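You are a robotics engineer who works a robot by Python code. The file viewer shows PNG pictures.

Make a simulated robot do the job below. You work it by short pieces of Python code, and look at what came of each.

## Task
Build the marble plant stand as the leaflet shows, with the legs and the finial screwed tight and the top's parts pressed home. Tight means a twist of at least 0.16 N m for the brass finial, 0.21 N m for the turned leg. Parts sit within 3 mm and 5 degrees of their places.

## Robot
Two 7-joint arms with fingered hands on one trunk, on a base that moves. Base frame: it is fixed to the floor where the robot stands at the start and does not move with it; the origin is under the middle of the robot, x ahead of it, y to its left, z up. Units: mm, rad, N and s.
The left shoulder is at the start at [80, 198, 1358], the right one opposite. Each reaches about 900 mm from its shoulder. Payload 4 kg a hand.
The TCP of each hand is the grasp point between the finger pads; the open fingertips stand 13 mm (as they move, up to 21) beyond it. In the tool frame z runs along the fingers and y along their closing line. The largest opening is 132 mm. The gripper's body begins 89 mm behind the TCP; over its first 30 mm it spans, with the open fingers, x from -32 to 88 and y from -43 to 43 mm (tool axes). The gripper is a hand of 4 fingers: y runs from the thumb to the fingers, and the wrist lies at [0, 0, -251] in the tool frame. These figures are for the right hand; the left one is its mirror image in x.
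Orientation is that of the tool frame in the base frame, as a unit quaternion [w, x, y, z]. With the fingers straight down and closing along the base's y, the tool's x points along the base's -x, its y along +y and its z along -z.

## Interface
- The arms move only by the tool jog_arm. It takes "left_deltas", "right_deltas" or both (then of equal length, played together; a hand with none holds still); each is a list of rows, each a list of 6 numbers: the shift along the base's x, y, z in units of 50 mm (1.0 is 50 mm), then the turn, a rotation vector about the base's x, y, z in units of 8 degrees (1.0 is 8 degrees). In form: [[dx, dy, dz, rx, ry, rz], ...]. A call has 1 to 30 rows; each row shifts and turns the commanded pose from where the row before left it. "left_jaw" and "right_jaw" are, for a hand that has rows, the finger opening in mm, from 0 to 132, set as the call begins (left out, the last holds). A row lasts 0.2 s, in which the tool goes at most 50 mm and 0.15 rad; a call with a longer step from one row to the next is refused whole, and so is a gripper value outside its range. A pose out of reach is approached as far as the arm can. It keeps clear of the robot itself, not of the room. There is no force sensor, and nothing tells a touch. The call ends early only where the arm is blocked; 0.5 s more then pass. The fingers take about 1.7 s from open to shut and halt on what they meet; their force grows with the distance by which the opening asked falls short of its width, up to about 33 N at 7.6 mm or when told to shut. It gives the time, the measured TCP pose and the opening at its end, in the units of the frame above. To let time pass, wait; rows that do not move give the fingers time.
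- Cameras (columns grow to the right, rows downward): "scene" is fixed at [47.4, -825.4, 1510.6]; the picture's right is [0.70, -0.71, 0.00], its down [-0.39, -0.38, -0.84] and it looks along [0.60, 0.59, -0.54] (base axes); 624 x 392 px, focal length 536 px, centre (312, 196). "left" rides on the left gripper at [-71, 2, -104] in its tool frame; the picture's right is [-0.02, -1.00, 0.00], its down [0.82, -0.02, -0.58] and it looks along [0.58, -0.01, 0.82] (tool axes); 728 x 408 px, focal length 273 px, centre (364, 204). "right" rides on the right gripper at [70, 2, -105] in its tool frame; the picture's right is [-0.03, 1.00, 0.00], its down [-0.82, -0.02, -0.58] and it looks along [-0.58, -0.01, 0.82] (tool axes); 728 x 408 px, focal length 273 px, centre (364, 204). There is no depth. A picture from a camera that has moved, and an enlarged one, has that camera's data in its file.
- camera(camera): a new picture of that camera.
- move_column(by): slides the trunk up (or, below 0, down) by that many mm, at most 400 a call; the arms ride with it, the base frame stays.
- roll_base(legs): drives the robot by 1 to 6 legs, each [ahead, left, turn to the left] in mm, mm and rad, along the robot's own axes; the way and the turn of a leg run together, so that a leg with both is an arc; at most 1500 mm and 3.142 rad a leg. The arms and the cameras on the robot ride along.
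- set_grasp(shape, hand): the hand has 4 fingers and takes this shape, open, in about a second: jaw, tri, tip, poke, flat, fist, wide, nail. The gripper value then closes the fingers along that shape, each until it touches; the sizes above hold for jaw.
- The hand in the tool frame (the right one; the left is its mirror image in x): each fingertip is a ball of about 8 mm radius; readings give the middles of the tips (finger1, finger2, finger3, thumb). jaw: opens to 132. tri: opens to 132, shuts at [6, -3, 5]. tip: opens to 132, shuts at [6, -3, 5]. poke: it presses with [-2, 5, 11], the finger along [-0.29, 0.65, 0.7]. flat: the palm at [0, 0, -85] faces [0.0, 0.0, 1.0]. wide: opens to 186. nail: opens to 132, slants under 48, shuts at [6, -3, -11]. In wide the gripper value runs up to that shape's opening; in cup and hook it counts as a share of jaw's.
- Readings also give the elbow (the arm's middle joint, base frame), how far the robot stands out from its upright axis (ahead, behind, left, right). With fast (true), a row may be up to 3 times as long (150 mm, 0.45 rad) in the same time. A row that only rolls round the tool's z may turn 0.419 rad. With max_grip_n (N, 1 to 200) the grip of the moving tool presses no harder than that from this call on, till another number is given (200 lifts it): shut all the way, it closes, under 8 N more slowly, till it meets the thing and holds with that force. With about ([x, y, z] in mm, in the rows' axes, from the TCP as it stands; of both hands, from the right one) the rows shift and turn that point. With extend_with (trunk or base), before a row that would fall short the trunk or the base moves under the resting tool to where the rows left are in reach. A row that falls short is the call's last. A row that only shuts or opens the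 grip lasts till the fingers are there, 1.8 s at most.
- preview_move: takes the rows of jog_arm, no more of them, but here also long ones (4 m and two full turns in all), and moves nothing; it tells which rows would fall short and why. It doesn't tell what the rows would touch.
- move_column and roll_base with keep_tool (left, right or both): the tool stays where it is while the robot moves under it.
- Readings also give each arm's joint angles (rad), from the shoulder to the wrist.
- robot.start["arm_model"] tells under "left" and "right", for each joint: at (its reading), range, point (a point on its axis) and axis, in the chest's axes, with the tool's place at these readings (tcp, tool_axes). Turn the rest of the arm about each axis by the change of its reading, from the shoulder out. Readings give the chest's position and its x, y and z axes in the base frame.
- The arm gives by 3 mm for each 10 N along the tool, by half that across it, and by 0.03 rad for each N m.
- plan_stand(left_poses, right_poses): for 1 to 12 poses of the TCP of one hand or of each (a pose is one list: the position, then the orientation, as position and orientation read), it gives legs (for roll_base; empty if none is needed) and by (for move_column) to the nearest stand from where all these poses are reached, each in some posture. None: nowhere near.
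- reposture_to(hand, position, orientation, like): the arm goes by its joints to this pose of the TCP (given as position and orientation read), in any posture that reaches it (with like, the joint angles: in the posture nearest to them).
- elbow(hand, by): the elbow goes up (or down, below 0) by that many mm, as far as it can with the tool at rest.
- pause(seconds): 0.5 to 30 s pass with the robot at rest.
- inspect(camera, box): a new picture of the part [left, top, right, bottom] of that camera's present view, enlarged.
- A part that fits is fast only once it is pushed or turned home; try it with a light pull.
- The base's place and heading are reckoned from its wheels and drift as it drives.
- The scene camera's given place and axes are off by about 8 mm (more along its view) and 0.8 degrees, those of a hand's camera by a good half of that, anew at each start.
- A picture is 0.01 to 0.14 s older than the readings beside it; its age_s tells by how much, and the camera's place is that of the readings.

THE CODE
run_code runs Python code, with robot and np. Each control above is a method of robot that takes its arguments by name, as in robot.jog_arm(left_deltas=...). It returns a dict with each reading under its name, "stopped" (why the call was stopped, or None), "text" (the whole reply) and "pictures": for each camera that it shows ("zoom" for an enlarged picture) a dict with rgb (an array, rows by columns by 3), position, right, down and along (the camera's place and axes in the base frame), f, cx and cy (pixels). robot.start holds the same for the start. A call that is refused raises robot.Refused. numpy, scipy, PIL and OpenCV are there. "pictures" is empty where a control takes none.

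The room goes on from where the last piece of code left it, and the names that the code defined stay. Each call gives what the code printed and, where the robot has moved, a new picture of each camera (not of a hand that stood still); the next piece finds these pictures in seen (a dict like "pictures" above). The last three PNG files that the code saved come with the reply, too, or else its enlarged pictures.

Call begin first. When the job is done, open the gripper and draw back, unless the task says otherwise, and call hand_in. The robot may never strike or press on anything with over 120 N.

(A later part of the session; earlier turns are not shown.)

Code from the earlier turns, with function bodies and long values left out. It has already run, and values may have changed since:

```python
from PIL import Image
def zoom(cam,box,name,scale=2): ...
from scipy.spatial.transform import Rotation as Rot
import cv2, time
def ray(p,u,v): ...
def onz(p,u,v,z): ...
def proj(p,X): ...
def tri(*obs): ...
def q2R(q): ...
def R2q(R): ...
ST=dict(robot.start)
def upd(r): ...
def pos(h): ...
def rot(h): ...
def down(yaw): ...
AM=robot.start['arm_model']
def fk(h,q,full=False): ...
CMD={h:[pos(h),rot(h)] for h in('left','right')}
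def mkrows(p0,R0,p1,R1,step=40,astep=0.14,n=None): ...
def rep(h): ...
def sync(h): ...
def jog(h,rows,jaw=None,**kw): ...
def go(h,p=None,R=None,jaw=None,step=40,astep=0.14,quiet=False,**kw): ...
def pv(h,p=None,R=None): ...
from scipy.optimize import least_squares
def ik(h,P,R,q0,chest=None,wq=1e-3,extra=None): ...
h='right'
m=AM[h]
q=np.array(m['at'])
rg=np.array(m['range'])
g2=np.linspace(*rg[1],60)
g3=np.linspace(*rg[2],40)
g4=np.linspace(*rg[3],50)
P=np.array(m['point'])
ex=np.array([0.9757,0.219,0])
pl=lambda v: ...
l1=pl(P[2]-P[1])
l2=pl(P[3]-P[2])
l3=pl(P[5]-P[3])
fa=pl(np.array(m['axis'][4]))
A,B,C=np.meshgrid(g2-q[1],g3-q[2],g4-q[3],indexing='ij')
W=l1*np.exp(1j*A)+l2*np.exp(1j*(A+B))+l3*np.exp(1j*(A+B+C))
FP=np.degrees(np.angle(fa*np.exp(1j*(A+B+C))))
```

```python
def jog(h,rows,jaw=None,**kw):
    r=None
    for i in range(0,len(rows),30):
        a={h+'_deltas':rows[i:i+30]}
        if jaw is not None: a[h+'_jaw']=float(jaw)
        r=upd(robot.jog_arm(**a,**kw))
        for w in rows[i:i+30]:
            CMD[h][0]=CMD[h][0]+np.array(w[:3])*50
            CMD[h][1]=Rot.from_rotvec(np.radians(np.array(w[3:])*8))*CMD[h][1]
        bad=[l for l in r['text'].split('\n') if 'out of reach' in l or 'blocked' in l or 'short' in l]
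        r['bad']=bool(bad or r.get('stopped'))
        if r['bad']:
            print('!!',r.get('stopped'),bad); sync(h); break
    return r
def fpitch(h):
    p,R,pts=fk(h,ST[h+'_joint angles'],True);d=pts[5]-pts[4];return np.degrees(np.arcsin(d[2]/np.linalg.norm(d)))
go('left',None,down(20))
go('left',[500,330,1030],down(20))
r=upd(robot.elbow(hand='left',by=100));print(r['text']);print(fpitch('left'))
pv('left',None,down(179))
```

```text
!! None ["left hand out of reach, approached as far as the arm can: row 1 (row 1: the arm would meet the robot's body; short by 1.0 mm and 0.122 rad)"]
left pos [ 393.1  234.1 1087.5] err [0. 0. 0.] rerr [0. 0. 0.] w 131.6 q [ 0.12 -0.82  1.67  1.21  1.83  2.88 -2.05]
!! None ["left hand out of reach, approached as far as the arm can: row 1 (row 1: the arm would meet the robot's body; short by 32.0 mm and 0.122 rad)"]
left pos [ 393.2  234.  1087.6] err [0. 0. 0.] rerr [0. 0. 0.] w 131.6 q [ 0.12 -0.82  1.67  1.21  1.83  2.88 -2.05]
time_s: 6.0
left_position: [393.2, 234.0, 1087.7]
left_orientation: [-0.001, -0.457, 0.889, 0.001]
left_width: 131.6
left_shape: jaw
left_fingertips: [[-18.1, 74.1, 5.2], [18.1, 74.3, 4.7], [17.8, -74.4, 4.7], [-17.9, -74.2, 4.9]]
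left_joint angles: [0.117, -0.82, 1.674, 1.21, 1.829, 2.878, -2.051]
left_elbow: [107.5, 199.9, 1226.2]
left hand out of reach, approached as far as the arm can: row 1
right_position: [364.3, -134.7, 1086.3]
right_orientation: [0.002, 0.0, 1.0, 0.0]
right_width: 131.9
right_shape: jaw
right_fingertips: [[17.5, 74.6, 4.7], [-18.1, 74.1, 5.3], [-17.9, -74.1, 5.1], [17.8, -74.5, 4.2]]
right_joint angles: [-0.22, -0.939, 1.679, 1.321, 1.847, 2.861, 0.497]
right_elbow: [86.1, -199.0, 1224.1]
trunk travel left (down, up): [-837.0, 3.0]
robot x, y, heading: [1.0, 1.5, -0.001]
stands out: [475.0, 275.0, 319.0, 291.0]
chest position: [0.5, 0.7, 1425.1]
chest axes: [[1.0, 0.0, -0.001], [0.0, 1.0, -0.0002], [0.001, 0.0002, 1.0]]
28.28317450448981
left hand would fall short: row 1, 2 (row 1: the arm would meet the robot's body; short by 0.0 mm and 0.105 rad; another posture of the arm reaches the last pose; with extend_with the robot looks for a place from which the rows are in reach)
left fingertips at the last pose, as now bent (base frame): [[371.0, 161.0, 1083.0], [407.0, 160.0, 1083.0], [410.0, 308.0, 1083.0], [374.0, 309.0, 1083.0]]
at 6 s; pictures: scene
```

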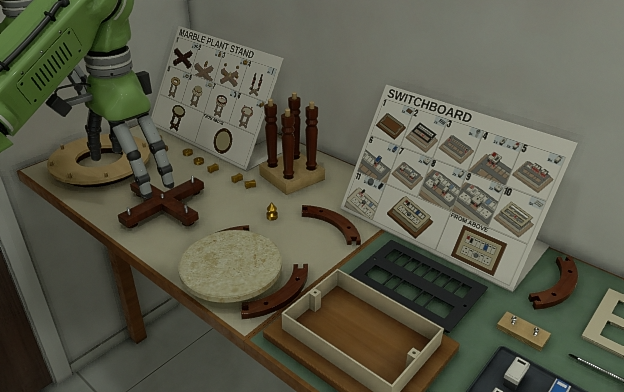

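```python
for nm,row in dict(zero=[0,0,0,0,0,0],dn=[0,0,-.4,0,0,0],up=[0,0,.4,0,0,0],fw=[.4,0,0,0,0,0],bk=[-.4,0,0,0,0,0],tilt=[0,0,0,0,-1,0],tilt2=[.6,0,0,0,-1,0],cw=[0,0,0,0,0,-1],ccw=[0,0,0,0,0,1],cw3=[0,0,0,0,0,-2.9]).items():
    try: print(nm,robot.preview_move(left_deltas=[row]*2)['text'].split('\n')[0])
    except Exception as e: print(nm,e)
```

```text
zero every row is in reach
dn every row is in reach
up left hand would fall short: row 1, 2 (row 1: joint 3, 6 at its end (1 is at the shoulder); short by 20.0 mm and 0.0 rad; no clear posture reaches the last pose from here; it does with the base -100.0 mm ahead and 0.0 to the left; it does with the tool turned by [0.209, -0.157, 0.0] rad about the base axes; with extend_with the robot looks for a place from which the rows are in reach)
fw every row is in reach
bk left hand would fall short: row 1, 2 (row 1: the arm would meet the robot's body; short by 20.0 mm and 0.0 rad; no clear posture reaches the last pose from here; it does with the base 0.0 mm ahead and 100.0 to the left; it does with the tool turned by [0.209, -0.157, 0.0] rad about the base axes; with extend_with the robot looks for a place from which the rows are in reach)
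tilt left hand would fall short: row 1, 2 (row 1: the arm would meet the robot's body; short by 0.0 mm and 0.14 rad; another posture of the arm reaches the last pose; with extend_with the robot looks for a place from which the rows are in reach)
tilt2 every row is in reach
cw left hand would fall short: row 1, 2 (row 1: the arm would meet the robot's body; short by 0.0 mm and 0.07 rad; no clear posture reaches the last pose from here; it does with the base 71.0 mm ahead and 71.0 to the left; it does with the tool turned by [0.262, -0.035, 0.0] rad about the base axes; with extend_with the robot looks for a place from which the rows are in reach)
ccw left hand would fall short: row 1, 2 (row 1: the arm would meet the robot's body; short by 0.0 mm and 0.14 rad; no clear posture reaches the last pose from here; it does with the base 71.0 mm ahead and 71.0 to the left; it does with the tool turned by [-0.087, -0.244, 0.0] rad about the base axes; with extend_with the robot looks for a place from which the rows are in reach)
cw3 left hand would fall short: row 1, 2 (row 1: the arm would meet the robot's body; short by 0.0 mm and 0.332 rad; no clear posture reaches the last pose from here; it does with the base 71.0 mm ahead and 71.0 to the left; it does with the tool turned by [0.209, -0.157, 0.0] rad about the base axes; with extend_with the robot looks for a place from which the rows are in reach)
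at 6 s; pictures: scene
```

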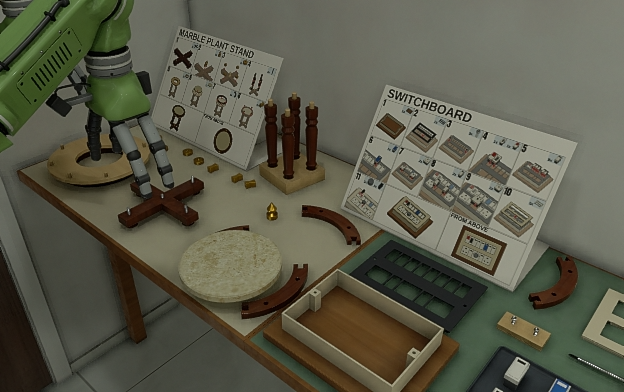

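```python
go('left',pos('left')+[40,10,-40],None,step=20)
go('left',[500,330,1020],None,step=30)
r=upd(robot.elbow(hand='left',by=100));print(r['text']);print(fpitch('left'))
pv('left',None,down(179))
```

```text
left pos [ 430.6  245.7 1047.6] err [-2.6  1.7 -0.1] rerr [-0.05  0.1   0.  ] w 131.6 q [ 0.13 -0.56  1.43  1.14  1.99  2.7  -1.9 ]
left pos [ 495.3  329.1 1021.3] err [-4.7 -0.9  1.3] rerr [-0.1  -0.05 -0.15] w 131.6 q [ 0.31 -0.16  1.19  0.88  2.19  2.46 -1.88]
time_s: 9.6
left_position: [495.2, 328.9, 1021.1]
left_orientation: [-0.001, -0.457, 0.889, 0.0]
left_width: 131.6
left_shape: jaw
left_fingertips: [[-18.1, 74.1, 5.2], [18.1, 74.3, 4.7], [17.8, -74.4, 4.7], [-17.9, -74.2, 4.9]]
left_joint angles: [0.307, -0.264, 1.593, 0.382, 2.412, 2.122, -1.658]
left_elbow: [201.8, 238.4, 1264.9]
left hand out of reach, approached as far as the arm can: row 1
right_position: [364.4, -134.4, 1086.4]
right_orientation: [0.002, 0.0, 1.0, 0.0]
right_width: 131.9
right_shape: jaw
right_fingertips: [[17.5, 74.6, 4.7], [-18.1, 74.1, 5.3], [-17.9, -74.1, 5.1], [17.8, -74.5, 4.2]]
right_joint angles: [-0.222, -0.916, 1.628, 1.347, 1.861, 2.845, 0.511]
right_elbow: [83.9, -193.4, 1227.2]
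trunk travel left (down, up): [-837.0, 3.0]
robot x, y, heading: [1.0, 1.5, -0.001]
stands out: [579.0, 275.0, 414.0, 291.0]
chest position: [3.1, 0.5, 1432.4]
chest axes: [[1.0, 0.0, -0.0015], [0.0, 1.0, -0.0004], [0.0015, 0.0004, 1.0]]
8.05680514350649
every row is in reach
left fingertips at the last pose, as now bent (base frame): [[478.0, 257.0, 1015.0], [514.0, 256.0, 1015.0], [517.0, 404.0, 1016.0], [481.0, 405.0, 1016.0]]
at 10 s; pictures: scene, left
```

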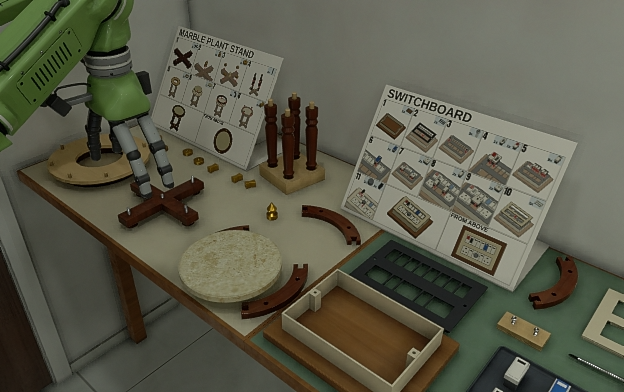

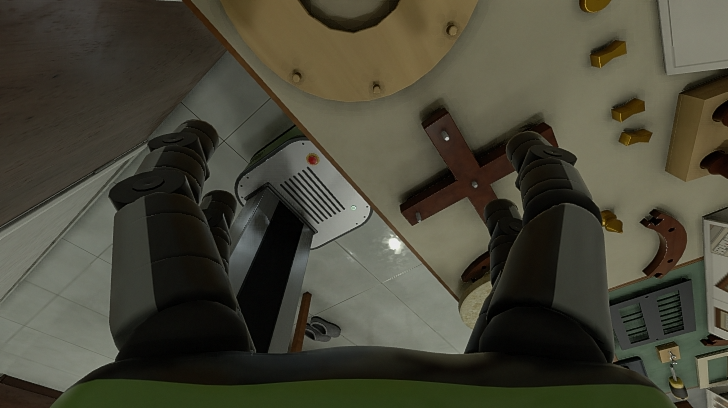

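```python
sync('left')
go('left',[500,400,1020],down(179))
print(fpitch('left'))
VIEWS=[]
def snap(cam,name=None,scale=2):
    r=upd(robot.camera(camera=cam));p=r['pictures'][cam]
    if cam!='scene': p['tp']=pos(cam);p['tR']=rot(cam)
    p['cam']=cam
    if name:
        im=Image.fromarray(p['rgb']);im.resize((int(im.width*scale),int(im.height*scale)),Image.LANCZOS).save(name)
    VIEWS.append(p)
    return p
L1=snap('left','a.png')
print(ST['text'])
```

```text
left pos [ 501.5  401.7 1021.9] err [1.5 1.7 1.9] rerr [ 0.12  0.34 -0.15] w 131.6 q [ 0.45 -0.01  1.14  0.74  2.24  2.37  0.21]
16.820605908879276
taken
at 13 s; pictures: scene, left, a.png
```

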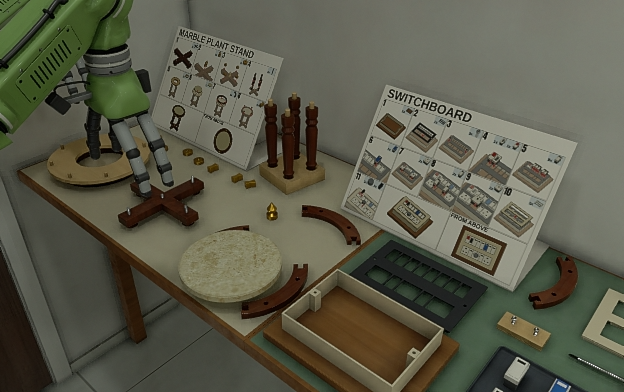

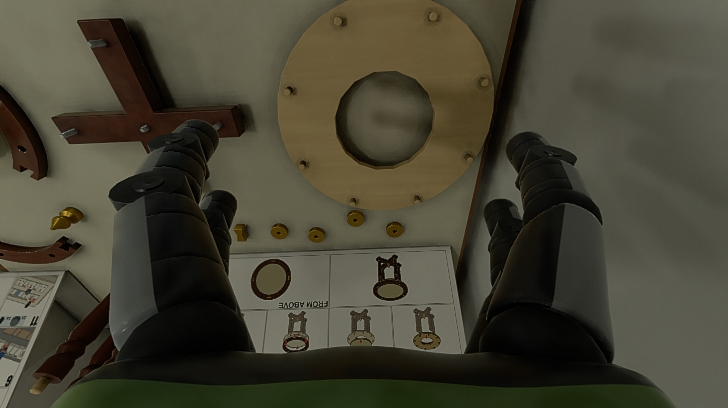

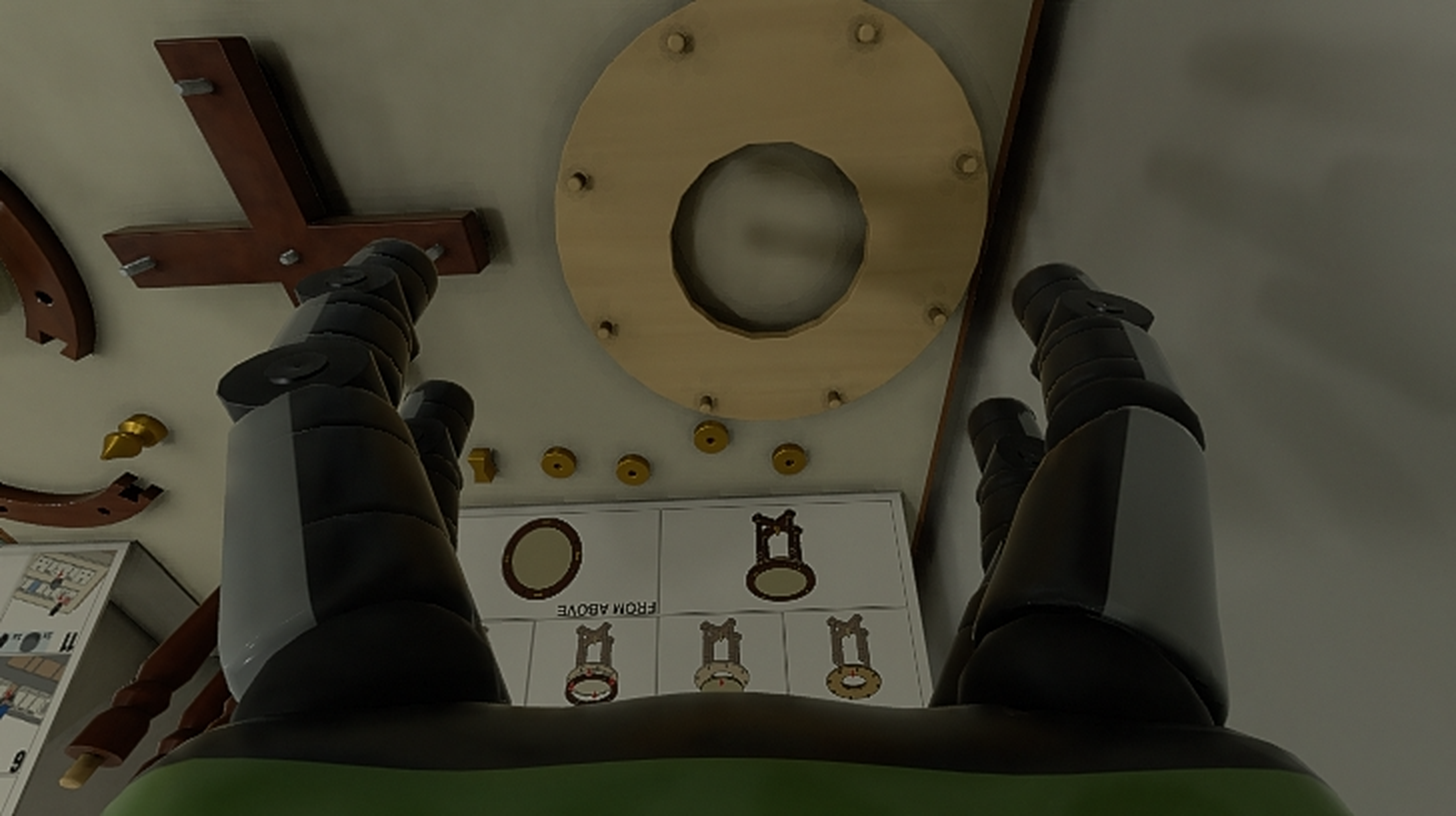

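```python
sync('right')
go('right',pos('right')+[40,-10,-30],None,step=20)
go('right',[560,-330,1040],None,step=40)
print(fpitch('right'))
R1=snap('right','a.png')
go('right',[560,-620,1040],down(-15),step=40)
R2=snap('right','b.png')
```

```text
right pos [ 403.3 -143.3 1056.3] err [-0.6  0.1 -3.8] rerr [0. 0. 0.] w 131.9 q [-0.16 -0.68  1.44  1.28  1.92  2.78  0.51]
right pos [ 558.9 -330.  1037. ] err [-1.1 -0.  -3. ] rerr [0.11 0.11 0.  ] w 131.9 q [0.27 0.15 1.01 0.72 2.24 2.39 0.39]
17.52903577958516
!! None ['right hand out of reach, approached as far as the arm can: row 8 (row 8: the arm is stretched; short by 13.0 mm and 0.017 rad)']
right pos [ 561.3 -609.7 1040.1] err [0. 0. 0.] rerr [0. 0. 0.] w 131.9 q [ 0.71  1.26 -0.02  0.22  2.6   1.76  0.56]
at 19 s; pictures: scene, right, a.png, b.png
```

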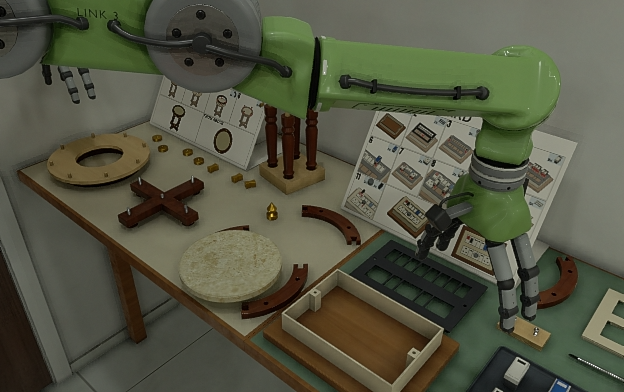

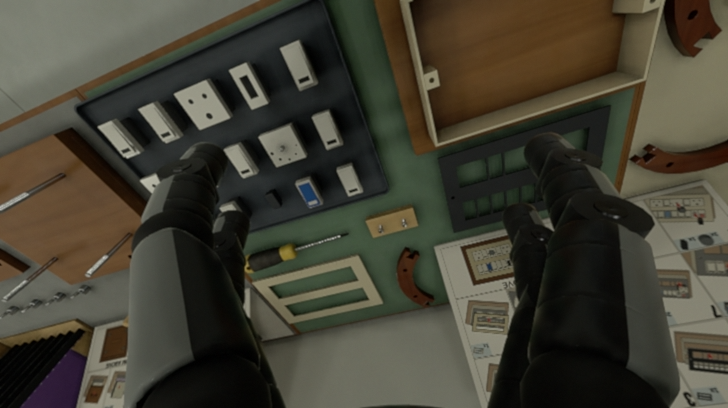

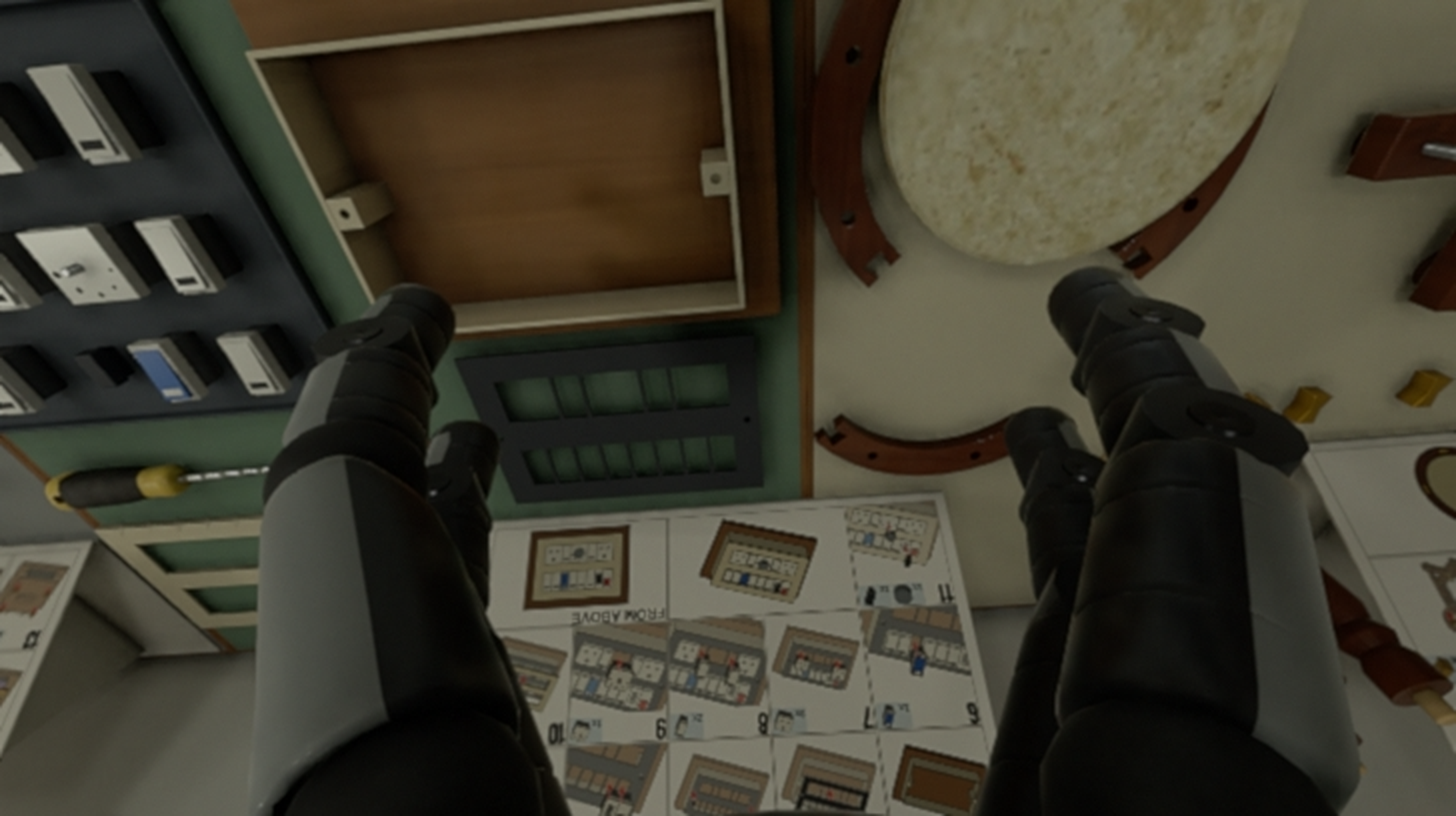

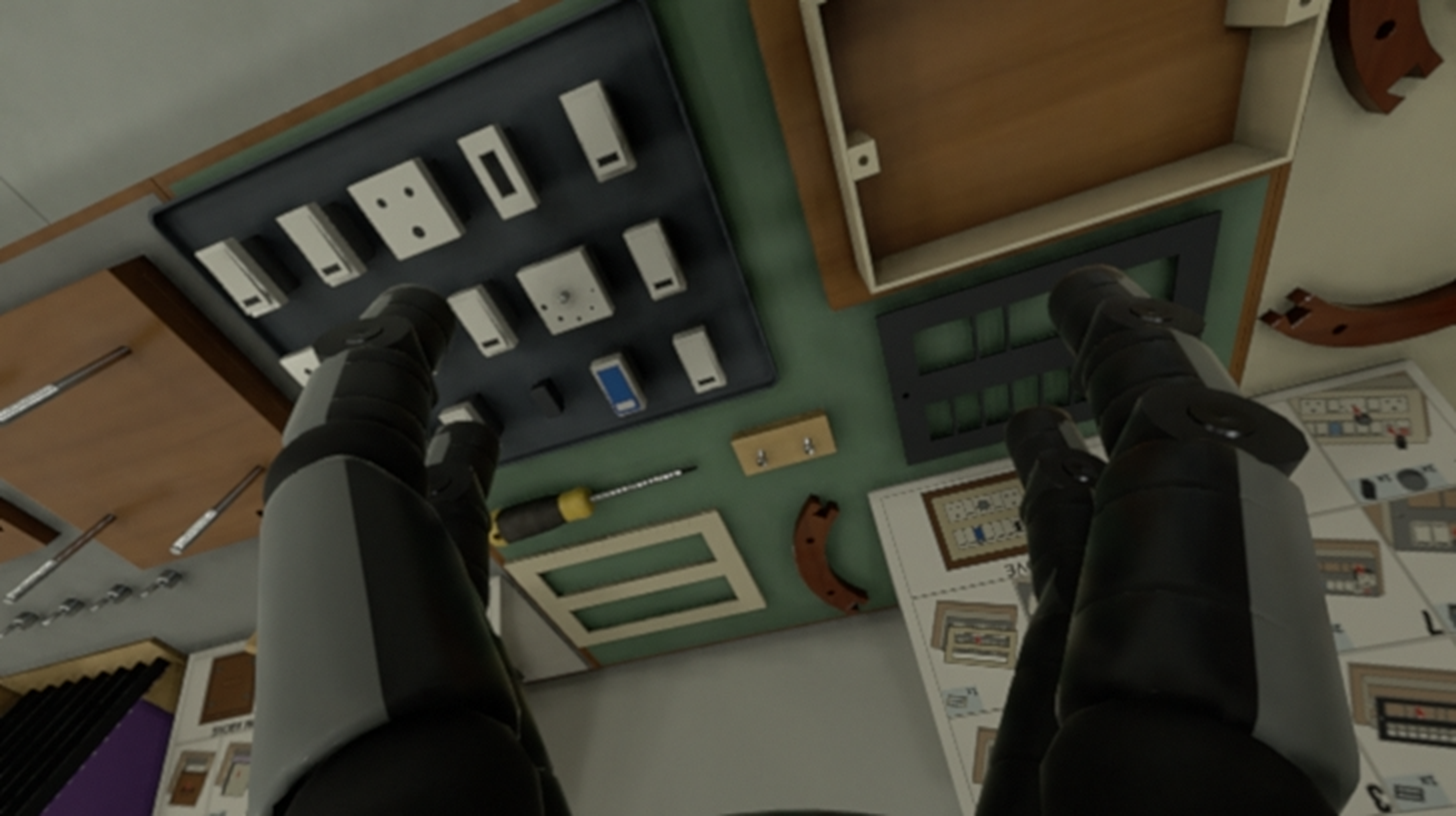

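```python
go('right',[520,-330,1040],down(0),step=40)
zoom('scene',[10,100,220,232],'a.png')
go('left',[600,150,1060],down(179),step=40)
L2=snap('left','b.png')
go('left',[560,40,1060],down(179),step=40)
L3=snap('left','c.png')
```

```text
right pos [ 518.8 -328.3 1043.4] err [-1.2  1.7  3.4] rerr [-0.11 -0.11 -0.11] w 131.9 q [ 0.29 -0.11  1.34  0.63  2.27  2.35  0.4 ]
left pos [ 601.3  151.8 1057.8] err [ 1.3  1.8 -2.2] rerr [ 0.12  0.34 -0.15] w 131.6 q [-0.09  0.31  0.89  0.7   2.19  2.45  0.69]
left pos [ 558.8   39.9 1061.3] err [-1.2 -0.1  1.3] rerr [ 0.35  0.23 -0.15] w 131.6 q [-0.32  0.21  0.98  0.74  2.14  2.51  0.87]
at 25 s; pictures: scene, right, left, a.png, b.png, c.png
```

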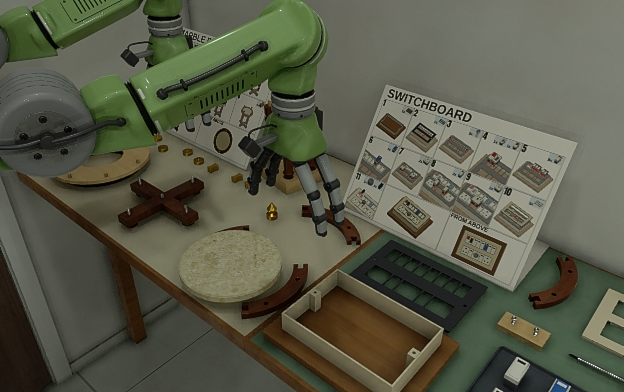

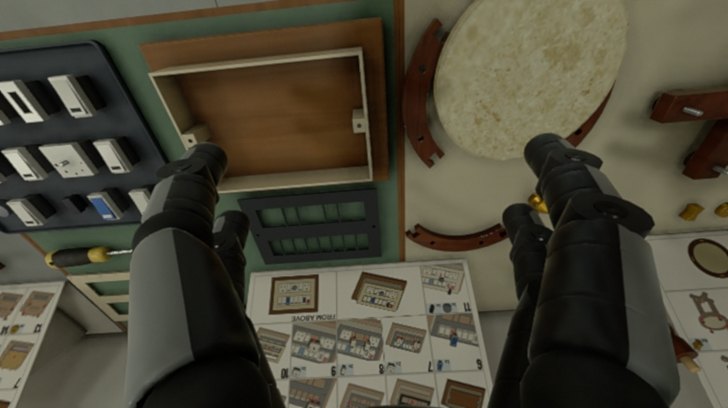

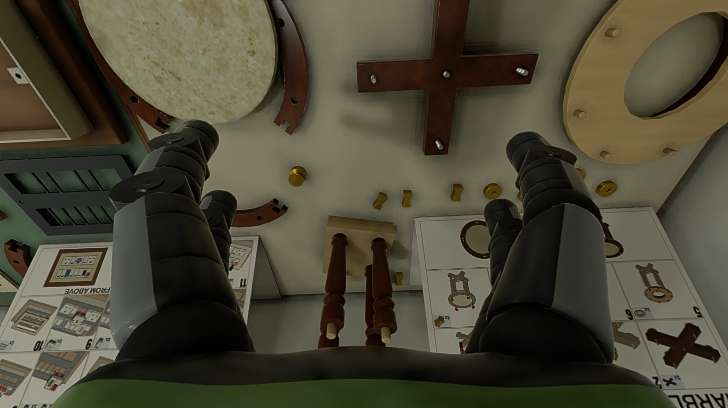

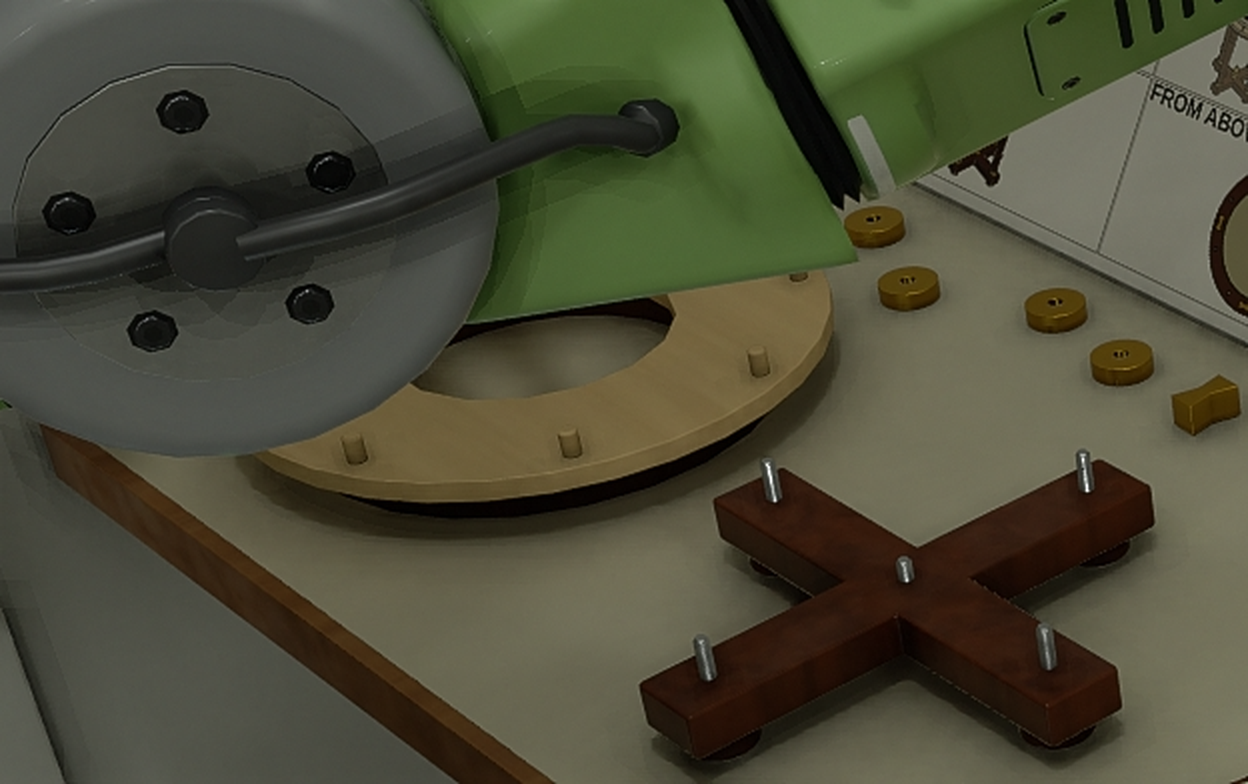

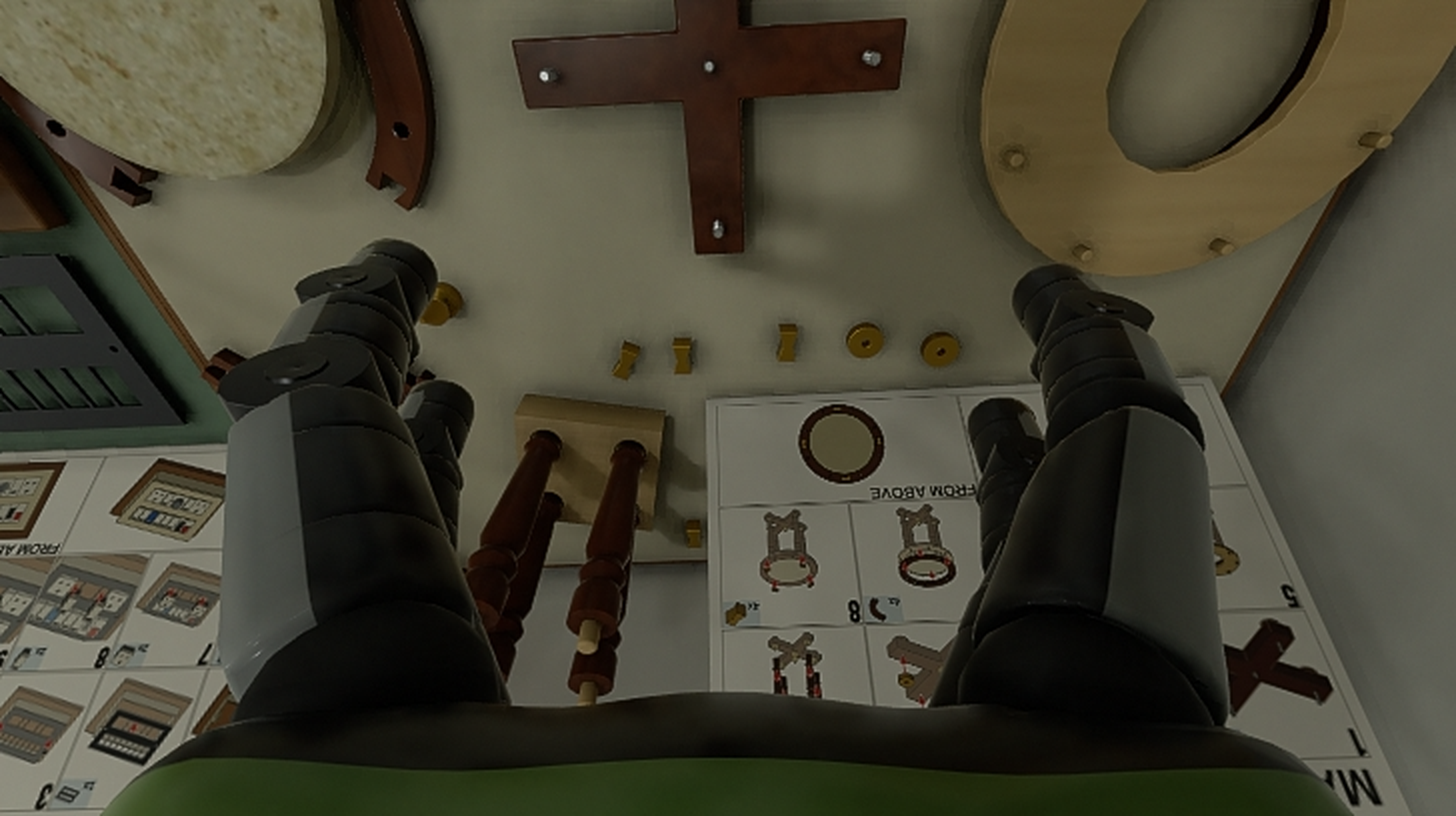

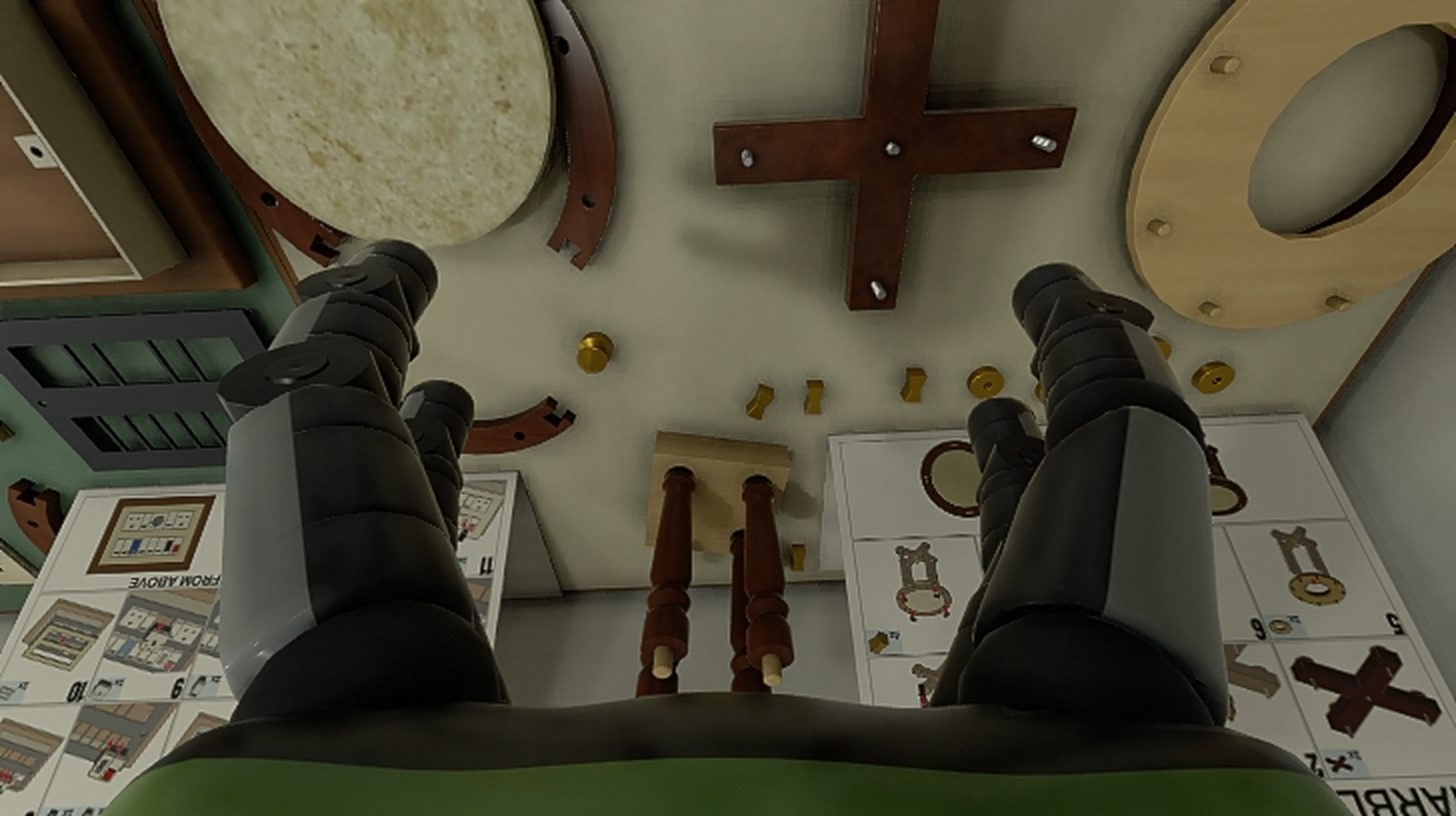

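```python
def tilt(yaw,tx=0,ty=0): return Rot.from_euler('xy',[tx,ty],degrees=True)*down(yaw)
CAL={'left':[L1,L2,L3],'right':[R1,R2]}
go('right',[480,-420,1040],down(0),step=40)
poses=[([540,20,1000],tilt(179)),([520,-20,980],tilt(140)),([560,40,980],tilt(100)),([600,60,1000],tilt(60)),([580,60,1000],tilt(120,-12,0)),([560,100,1000],tilt(160,0,-12)),([580,200,1000],tilt(179,10,0)),([580,200,980],tilt(215,0,0)),([600,260,980],tilt(179,0,-15)),([540,200,950],tilt(150,0,8)),([540,140,950],tilt(179,0,0))]
for p,R in poses:
    r=go('left',p,R)
    if r['bad']: break
    CAL['left'].append(snap('left'))
```

```text
right pos [ 480.  -418.8 1042.3] err [0.  1.2 2.3] rerr [ 0.11 -0.   -0.11] w 131.9 q [ 0.51 -0.12  1.36  0.61  2.28  2.34  0.2 ]
left pos [539.5  21.7 999.9] err [-0.5  1.7 -0.1] rerr [ 0.35  0.34 -0.15] w 131.6 q [-0.37  0.17  0.81  0.86  2.26  2.35  1.04]
left pos [521.3 -18.3 978.8] err [ 1.3  1.7 -1.2] rerr [0.59 0.27 0.01] w 131.6 q [-0.46  0.15  0.82  0.81  2.33  2.24  0.52]
left pos [561.9  41.9 979.2] err [ 1.9  1.9 -0.8] rerr [ 0.37  0.44 -0.18] w 131.6 q [-0.32  0.21  0.86  0.66  2.39  2.15 -0.26]
left pos [603.   60.  997.7] err [ 3.   0.  -2.3] rerr [ 0.37 -0.18 -0.16] w 131.6 q [-0.26  0.35  0.88  0.45  2.44  2.06 -0.96]
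left pos [582.2  60.3 999.5] err [ 2.2  0.3 -0.5] rerr [0.35 0.26 0.2 ] w 131.6 q [-0.17  0.22  0.84  0.72  2.58  2.17 -0.02]
left pos [562.  100.6 999.3] err [ 2.   0.6 -0.7] rerr [-0.07  0.24 -0.16] w 131.6 q [-0.22 -0.06  0.89  1.07  2.38  2.11  0.71]
left pos [584.8 201.1 998.6] err [ 4.8  1.1 -1.4] rerr [-0.24  0.37  0.11] w 131.6 q [-0.08  0.2   0.86  0.73  2.15  2.26  0.78]
left pos [584.3 202.  978.3] err [ 4.3  2.  -1.7] rerr [0.04 0.25 0.28] w 131.6 q [0.01 0.24 0.69 0.87 2.33 2.26 1.36]
left pos [600.5 262.1 977.9] err [ 0.5  2.1 -2.1] rerr [0.2  0.29 0.1 ] w 131.6 q [0.14 0.07 0.73 1.05 2.54 1.94 0.79]
left pos [542.1 200.9 948.6] err [ 2.1  0.9 -1.4] rerr [0.28 0.12 0.12] w 131.6 q [0.   0.17 0.8  0.7  2.3  2.29 0.21]
left pos [543.5 139.5 948.6] err [ 3.5 -0.5 -1.4] rerr [0.   0.57 0.08] w 131.6 q [-0.12  0.08  0.73  0.96  2.35  2.23  0.88]
at 44 s; pictures: scene, right, left
```

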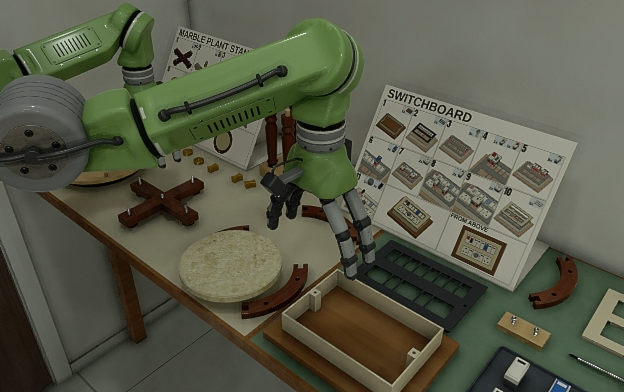

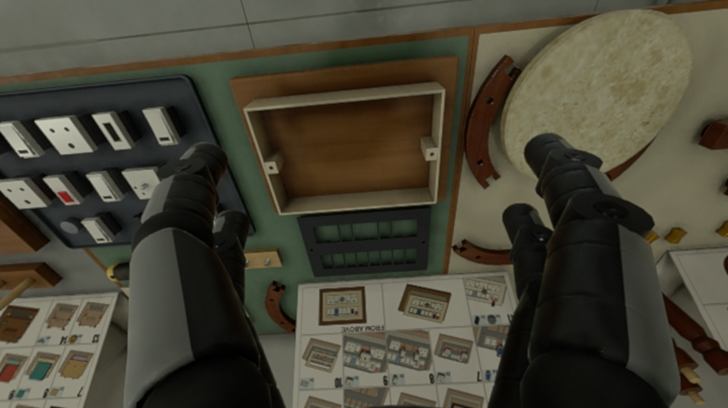

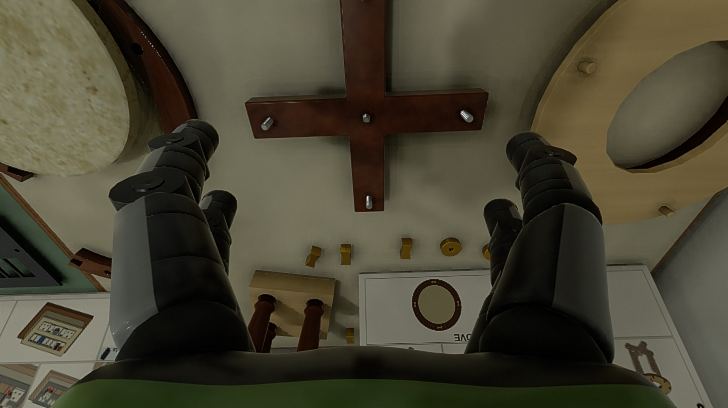

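```python
go('left',[500,400,1020],down(179))
poses=[([520,-170,1000],tilt(0)),([520,-120,980],tilt(40)),([540,-100,980],tilt(80)),([560,-140,980],tilt(120)),([540,-140,1000],tilt(60,-10,0)),([520,-140,980],tilt(10,0,-12)),([540,-180,980],tilt(-30,10,0)),([560,-180,980],tilt(-70,0,0)),([560,-40,980],tilt(0,0,-15)),([540,60,950],tilt(20,0,5)),([540,120,950],tilt(0,0,0))]
for p,R in poses:
    r=go('right',p,R)
    if r['bad']: break
    CAL['right'].append(snap('right'))
```

```text
left pos [ 502.2  403.5 1017.2] err [ 2.2  3.5 -2.8] rerr [-0.34  0.23 -0.15] w 131.6 q [0.46 0.02 1.02 0.84 2.23 2.41 0.18]
right pos [ 517.9 -163.1 1002.9] err [-2.1  6.9  2.9] rerr [-0.23 -0.   -0.11] w 131.9 q [-0.08 -0.19  1.22  0.8   2.3   2.3   0.81]
right pos [ 518.  -117.9  979.9] err [-2.   2.1 -0.1] rerr [ 0.15 -0.07  0.13] w 131.9 q [-0.18 -0.18  1.23  0.69  2.39  2.16  0.3 ]
right pos [539.7 -97.2 981.5] err [-0.3  2.8  1.5] rerr [0.1  0.24 0.02] w 131.9 q [-0.21 -0.05  1.21  0.53  2.43  2.1  -0.33]
right pos [ 557.8 -136.9  979.5] err [-2.2  3.1 -0.5] rerr [0.11 0.2  0.41] w 131.9 q [-0.12  0.01  1.25  0.38  2.48  2.01 -1.07]
right pos [ 539.5 -138.4 1000.8] err [-0.5  1.6  0.8] rerr [ 0.14 -0.14 -0.17] w 131.9 q [-0.22 -0.06  1.26  0.53  2.2   2.19 -0.05]
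right pos [ 517.7 -139.   981.4] err [-2.3  1.   1.4] rerr [ 0.25 -0.19  0.06] w 131.9 q [-0.15 -0.38  1.17  1.04  2.47  1.97  0.89]
right pos [ 537.4 -177.3  981.3] err [-2.6  2.7  1.3] rerr [ 0.27  0.23 -0.12] w 131.9 q [ 0.06 -0.05  1.03  0.8   2.52  2.24  1.28]
right pos [ 559.  -178.5  980.2] err [-1.   1.5  0.2] rerr [-0.25  0.04 -0.21] w 131.9 q [-0.04  0.07  0.89  0.84  2.33  2.26  2.02]
right pos [556.7 -38.4 980.3] err [-3.3  1.6  0.3] rerr [-0.21  0.18 -0.14] w 131.9 q [-0.37 -0.1   0.98  0.94  2.43  1.91  1.31]
right pos [537.8  63.5 949.4] err [-2.2  3.5 -0.6] rerr [-0.42  0.05  0.07] w 131.9 q [-0.5   0.44  0.67  0.46  2.51  2.02  1.05]
right pos [537.8 124.5 947. ] err [-2.2  4.5 -3. ] rerr [-0. -0. -0.] w 131.9 q [-0.61  0.55  0.51  0.52  2.53  1.91  1.57]
at 64 s; pictures: scene, right, left
```

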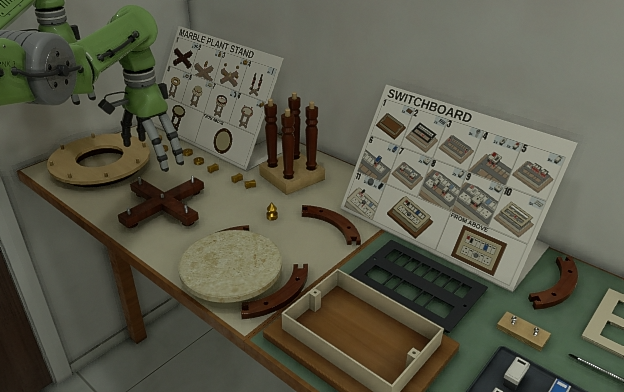

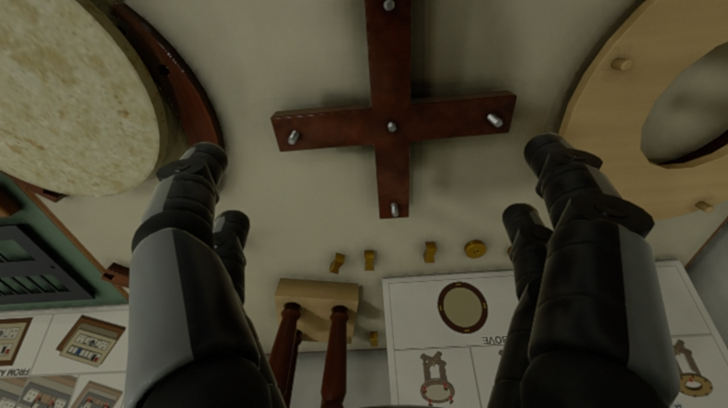

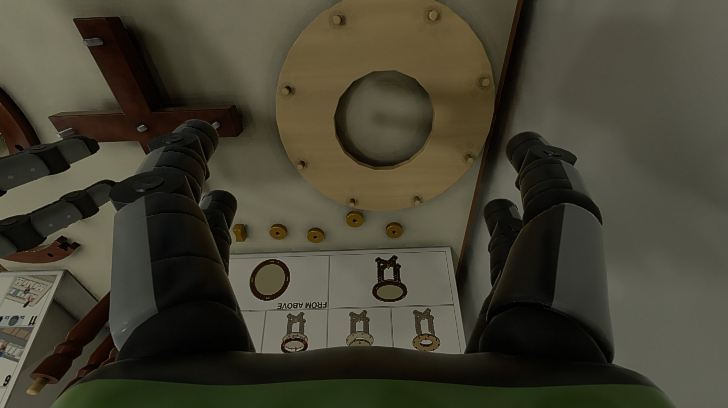

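```python
def camR(p):
    M=np.stack([p['right'],p['down'],p['along']],1);U,_,Vt=np.linalg.svd(M);return U@Vt
def fingermask(h):
    ims=np.stack([cv2.cvtColor(p['rgb'],cv2.COLOR_RGB2GRAY).astype(float) for p in CAL[h]])
    sd=cv2.GaussianBlur(ims.std(0),(0,0),2)
    m=(sd<11).astype(np.uint8)
    m=cv2.morphologyEx(m,cv2.MORPH_CLOSE,np.ones((9,9),np.uint8))
    m=cv2.dilate(m,np.ones((11,11),np.uint8))
    return 1-m
MASK={h:fingermask(h) for h in CAL}
Image.fromarray(np.vstack([CAL[h][-1]['rgb']*MASK[h][...,None] for h in CAL])).save('a.png')
sift=cv2.SIFT_create(contrastThreshold=0.012)
def feats(p,mask):
    g=cv2.cvtColor(p['rgb'],cv2.COLOR_RGB2GRAY)
    k,d=sift.detectAndCompute(g,mask)
    d=np.sqrt(d/(d.sum(1,keepdims=True)+1e-9))
    return np.array([a.pt for a in k])+0.25,d.astype(np.float32)
ALL=[]
for h in CAL:
    for p in CAL[h]:
        p['kp'],p['des']=feats(p,MASK[h]);ALL.append(p)
print([len(p['kp']) for p in ALL])
def nrm(p,kp): return np.c_[(kp[:,0]-p['cx'])/p['f'],(kp[:,1]-p['cy'])/p['f'],np.ones(len(kp))]
def epi(R1,t1,x1,R2,t2,x2):
    a=x1@R1.T;b=x2@R2.T;t=t2-t1;t=t/np.linalg.norm(t)
    n1=np.cross(t,b);n2=np.cross(t,a)
    e=(a*n1).sum(1)
    g1=(n1@R1)[:,:2];g2=(n2@R2)[:,:2]
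    return e/np.sqrt((g1**2).sum(1)+(g2**2).sum(1))*272.8
bf=cv2.BFMatcher();PAIRS=[]
for i in range(len(ALL)):
    for j in range(i+1,len(ALL)):
        a,b=ALL[i],ALL[j]
        mm=[m for m,n in bf.knnMatch(a['des'],b['des'],k=2) if m.distance<0.72*n.distance]
        if len(mm)<8: continue
        x1=nrm(a,a['kp'][[m.queryIdx for m in mm]]);x2=nrm(b,b['kp'][[m.trainIdx for m in mm]])
        e=epi(camR(a),a['position'],x1,camR(b),b['position'],x2);k=np.abs(e)<8
        if k.sum()>=8: PAIRS.append((i,j,x1[k],x2[k]))
print(len(PAIRS),sum(len(p[2]) for p in PAIRS))
```

```text
[447, 896, 1041, 999, 809, 607, 621, 706, 927, 516, 393, 633, 581, 627, 1645, 1227, 1116, 1392, 998, 901, 1263, 1290, 1318, 1206, 1338, 952, 941]
257 12246
at 64 s; pictures: a.png
```

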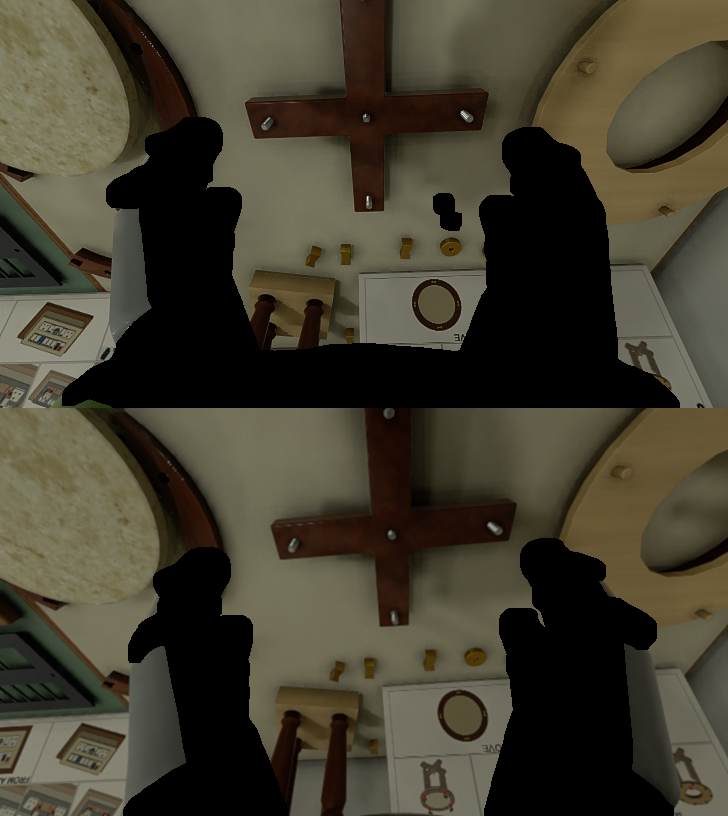

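```python
from scipy.sparse import lil_matrix
N=len(ALL);R0s=[camR(p) for p in ALL];hid=[0 if p['cam']=='left' else 1 for p in ALL]
def poses_(x):
    out=[]
    for i,p in enumerate(ALL):
        m=x[6*hid[i]:6*hid[i]+6];v=x[12+6*i:18+6*i]
        R=Rot.from_rotvec(v[3:]*1e-3).as_matrix()@R0s[i]@Rot.from_rotvec(m[3:]*1e-3).as_matrix()
        c=p['tp'];t=c+v[:3]+Rot.from_rotvec(v[3:]*1e-3).apply(p['position']+R0s[i]@m[:3]-c)
        out.append((R,t))
    return out
def res(x):
    P=poses_(x);e=[epi(P[i][0],P[i][1],a,P[j][0],P[j][1],b)/0.5 for i,j,a,b in PAIRS]
    e=np.concatenate(e);e=np.sign(e)*np.sqrt(np.log1p(e**2))
    v=x[12:].reshape(-1,6)
    return np.r_[e,(v[:,:3]/0.7).ravel(),(v[:,3:]/2.0).ravel(),x[:12]/np.tile([5,5,5,9,9,9],2)]
t0=time.time()
s=least_squares(res,np.zeros(12+6*N),max_nfev=30)
x=s.x;print(time.time()-t0,s.cost);print(x[:12].reshape(2,6))
print(x[12:].reshape(-1,6))
P=poses_(x);e=np.concatenate([epi(P[i][0],P[i][1],a,P[j][0],P[j][1],b) for i,j,a,b in PAIRS]);print(np.median(np.abs(e)))
C=np.linalg.inv(s.jac.T@s.jac);print(np.sqrt(np.diag(C))[:12])
```

```text
69.56343793869019 2585.180518802019
[[-0.76  6.89 -4.98 -0.7   7.37 -8.22]
 [-5.21 -0.71 -0.79 -0.49  1.13  1.96]]
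[[ 0.35  0.67 -0.23  1.13  1.7   0.63]
 [-0.94 -0.02  0.22  0.19  1.38 -0.51]
 [ 0.51  1.03  0.22  1.73 -0.34  1.39]
 [-0.34  0.79 -1.61  0.85  3.41 -0.94]
 [-0.07 -0.01 -0.82 -0.28 -0.44  1.51]
 [-0.76  0.72 -0.23 -0.27  1.7   1.87]
 [-0.46 -0.74 -0.16  0.15  3.47 -0.75]
 [-0.27  0.46 -0.49  1.87 -0.44 -2.63]
 [-0.38 -0.82  0.56  0.12 -2.01  1.04]
 [-0.2   1.    0.32  0.75  1.58 -0.44]
 [ 0.92 -0.4   0.42 -0.79 -2.14 -3.67]
 [-0.1  -0.28 -0.24 -1.08 -0.13 -0.19]
 [ 1.05 -0.76  1.57 -0.57 -3.52  3.53]
 [-0.15 -0.62  0.49  0.61 -0.4  -0.08]
 [ 1.77  0.11 -0.09  2.3  -0.32  0.18]
 [-0.41  0.27 -0.03  1.52  0.9  -1.43]
 [-0.61 -0.67 -0.05 -1.01  1.13 -1.92]
 [-0.57  1.34 -0.9  -0.96 -0.79 -1.12]
 [ 0.02 -1.12 -0.59 -0.51  0.43 -7.79]
 [ 0.15  0.15  0.25 -0.97  0.07 -0.72]
 [ 0.18 -0.26  0.75 -0.39  1.89  5.58]
 [-0.62 -0.7  -0.22 -3.3   1.95  2.38]
 [ 1.19  0.48 -0.16 -2.57 -3.58  2.6 ]
 [-0.21 -0.36  0.81 -0.15 -2.37  4.31]
 [-0.01 -0.58 -0.21 -0.32 -1.38 -3.2 ]
 [ 0.31 -0.32 -0.7  -1.96  0.18 -0.45]
 [-0.35  0.6   1.11  1.1  -1.21  0.16]]
0.1255211521653512
[0.33 0.75 0.96 0.85 0.88 0.93 0.28 0.71 0.97 0.81 0.84 0.94]
at 64 s; pictures: none, as the robot has not moved
```

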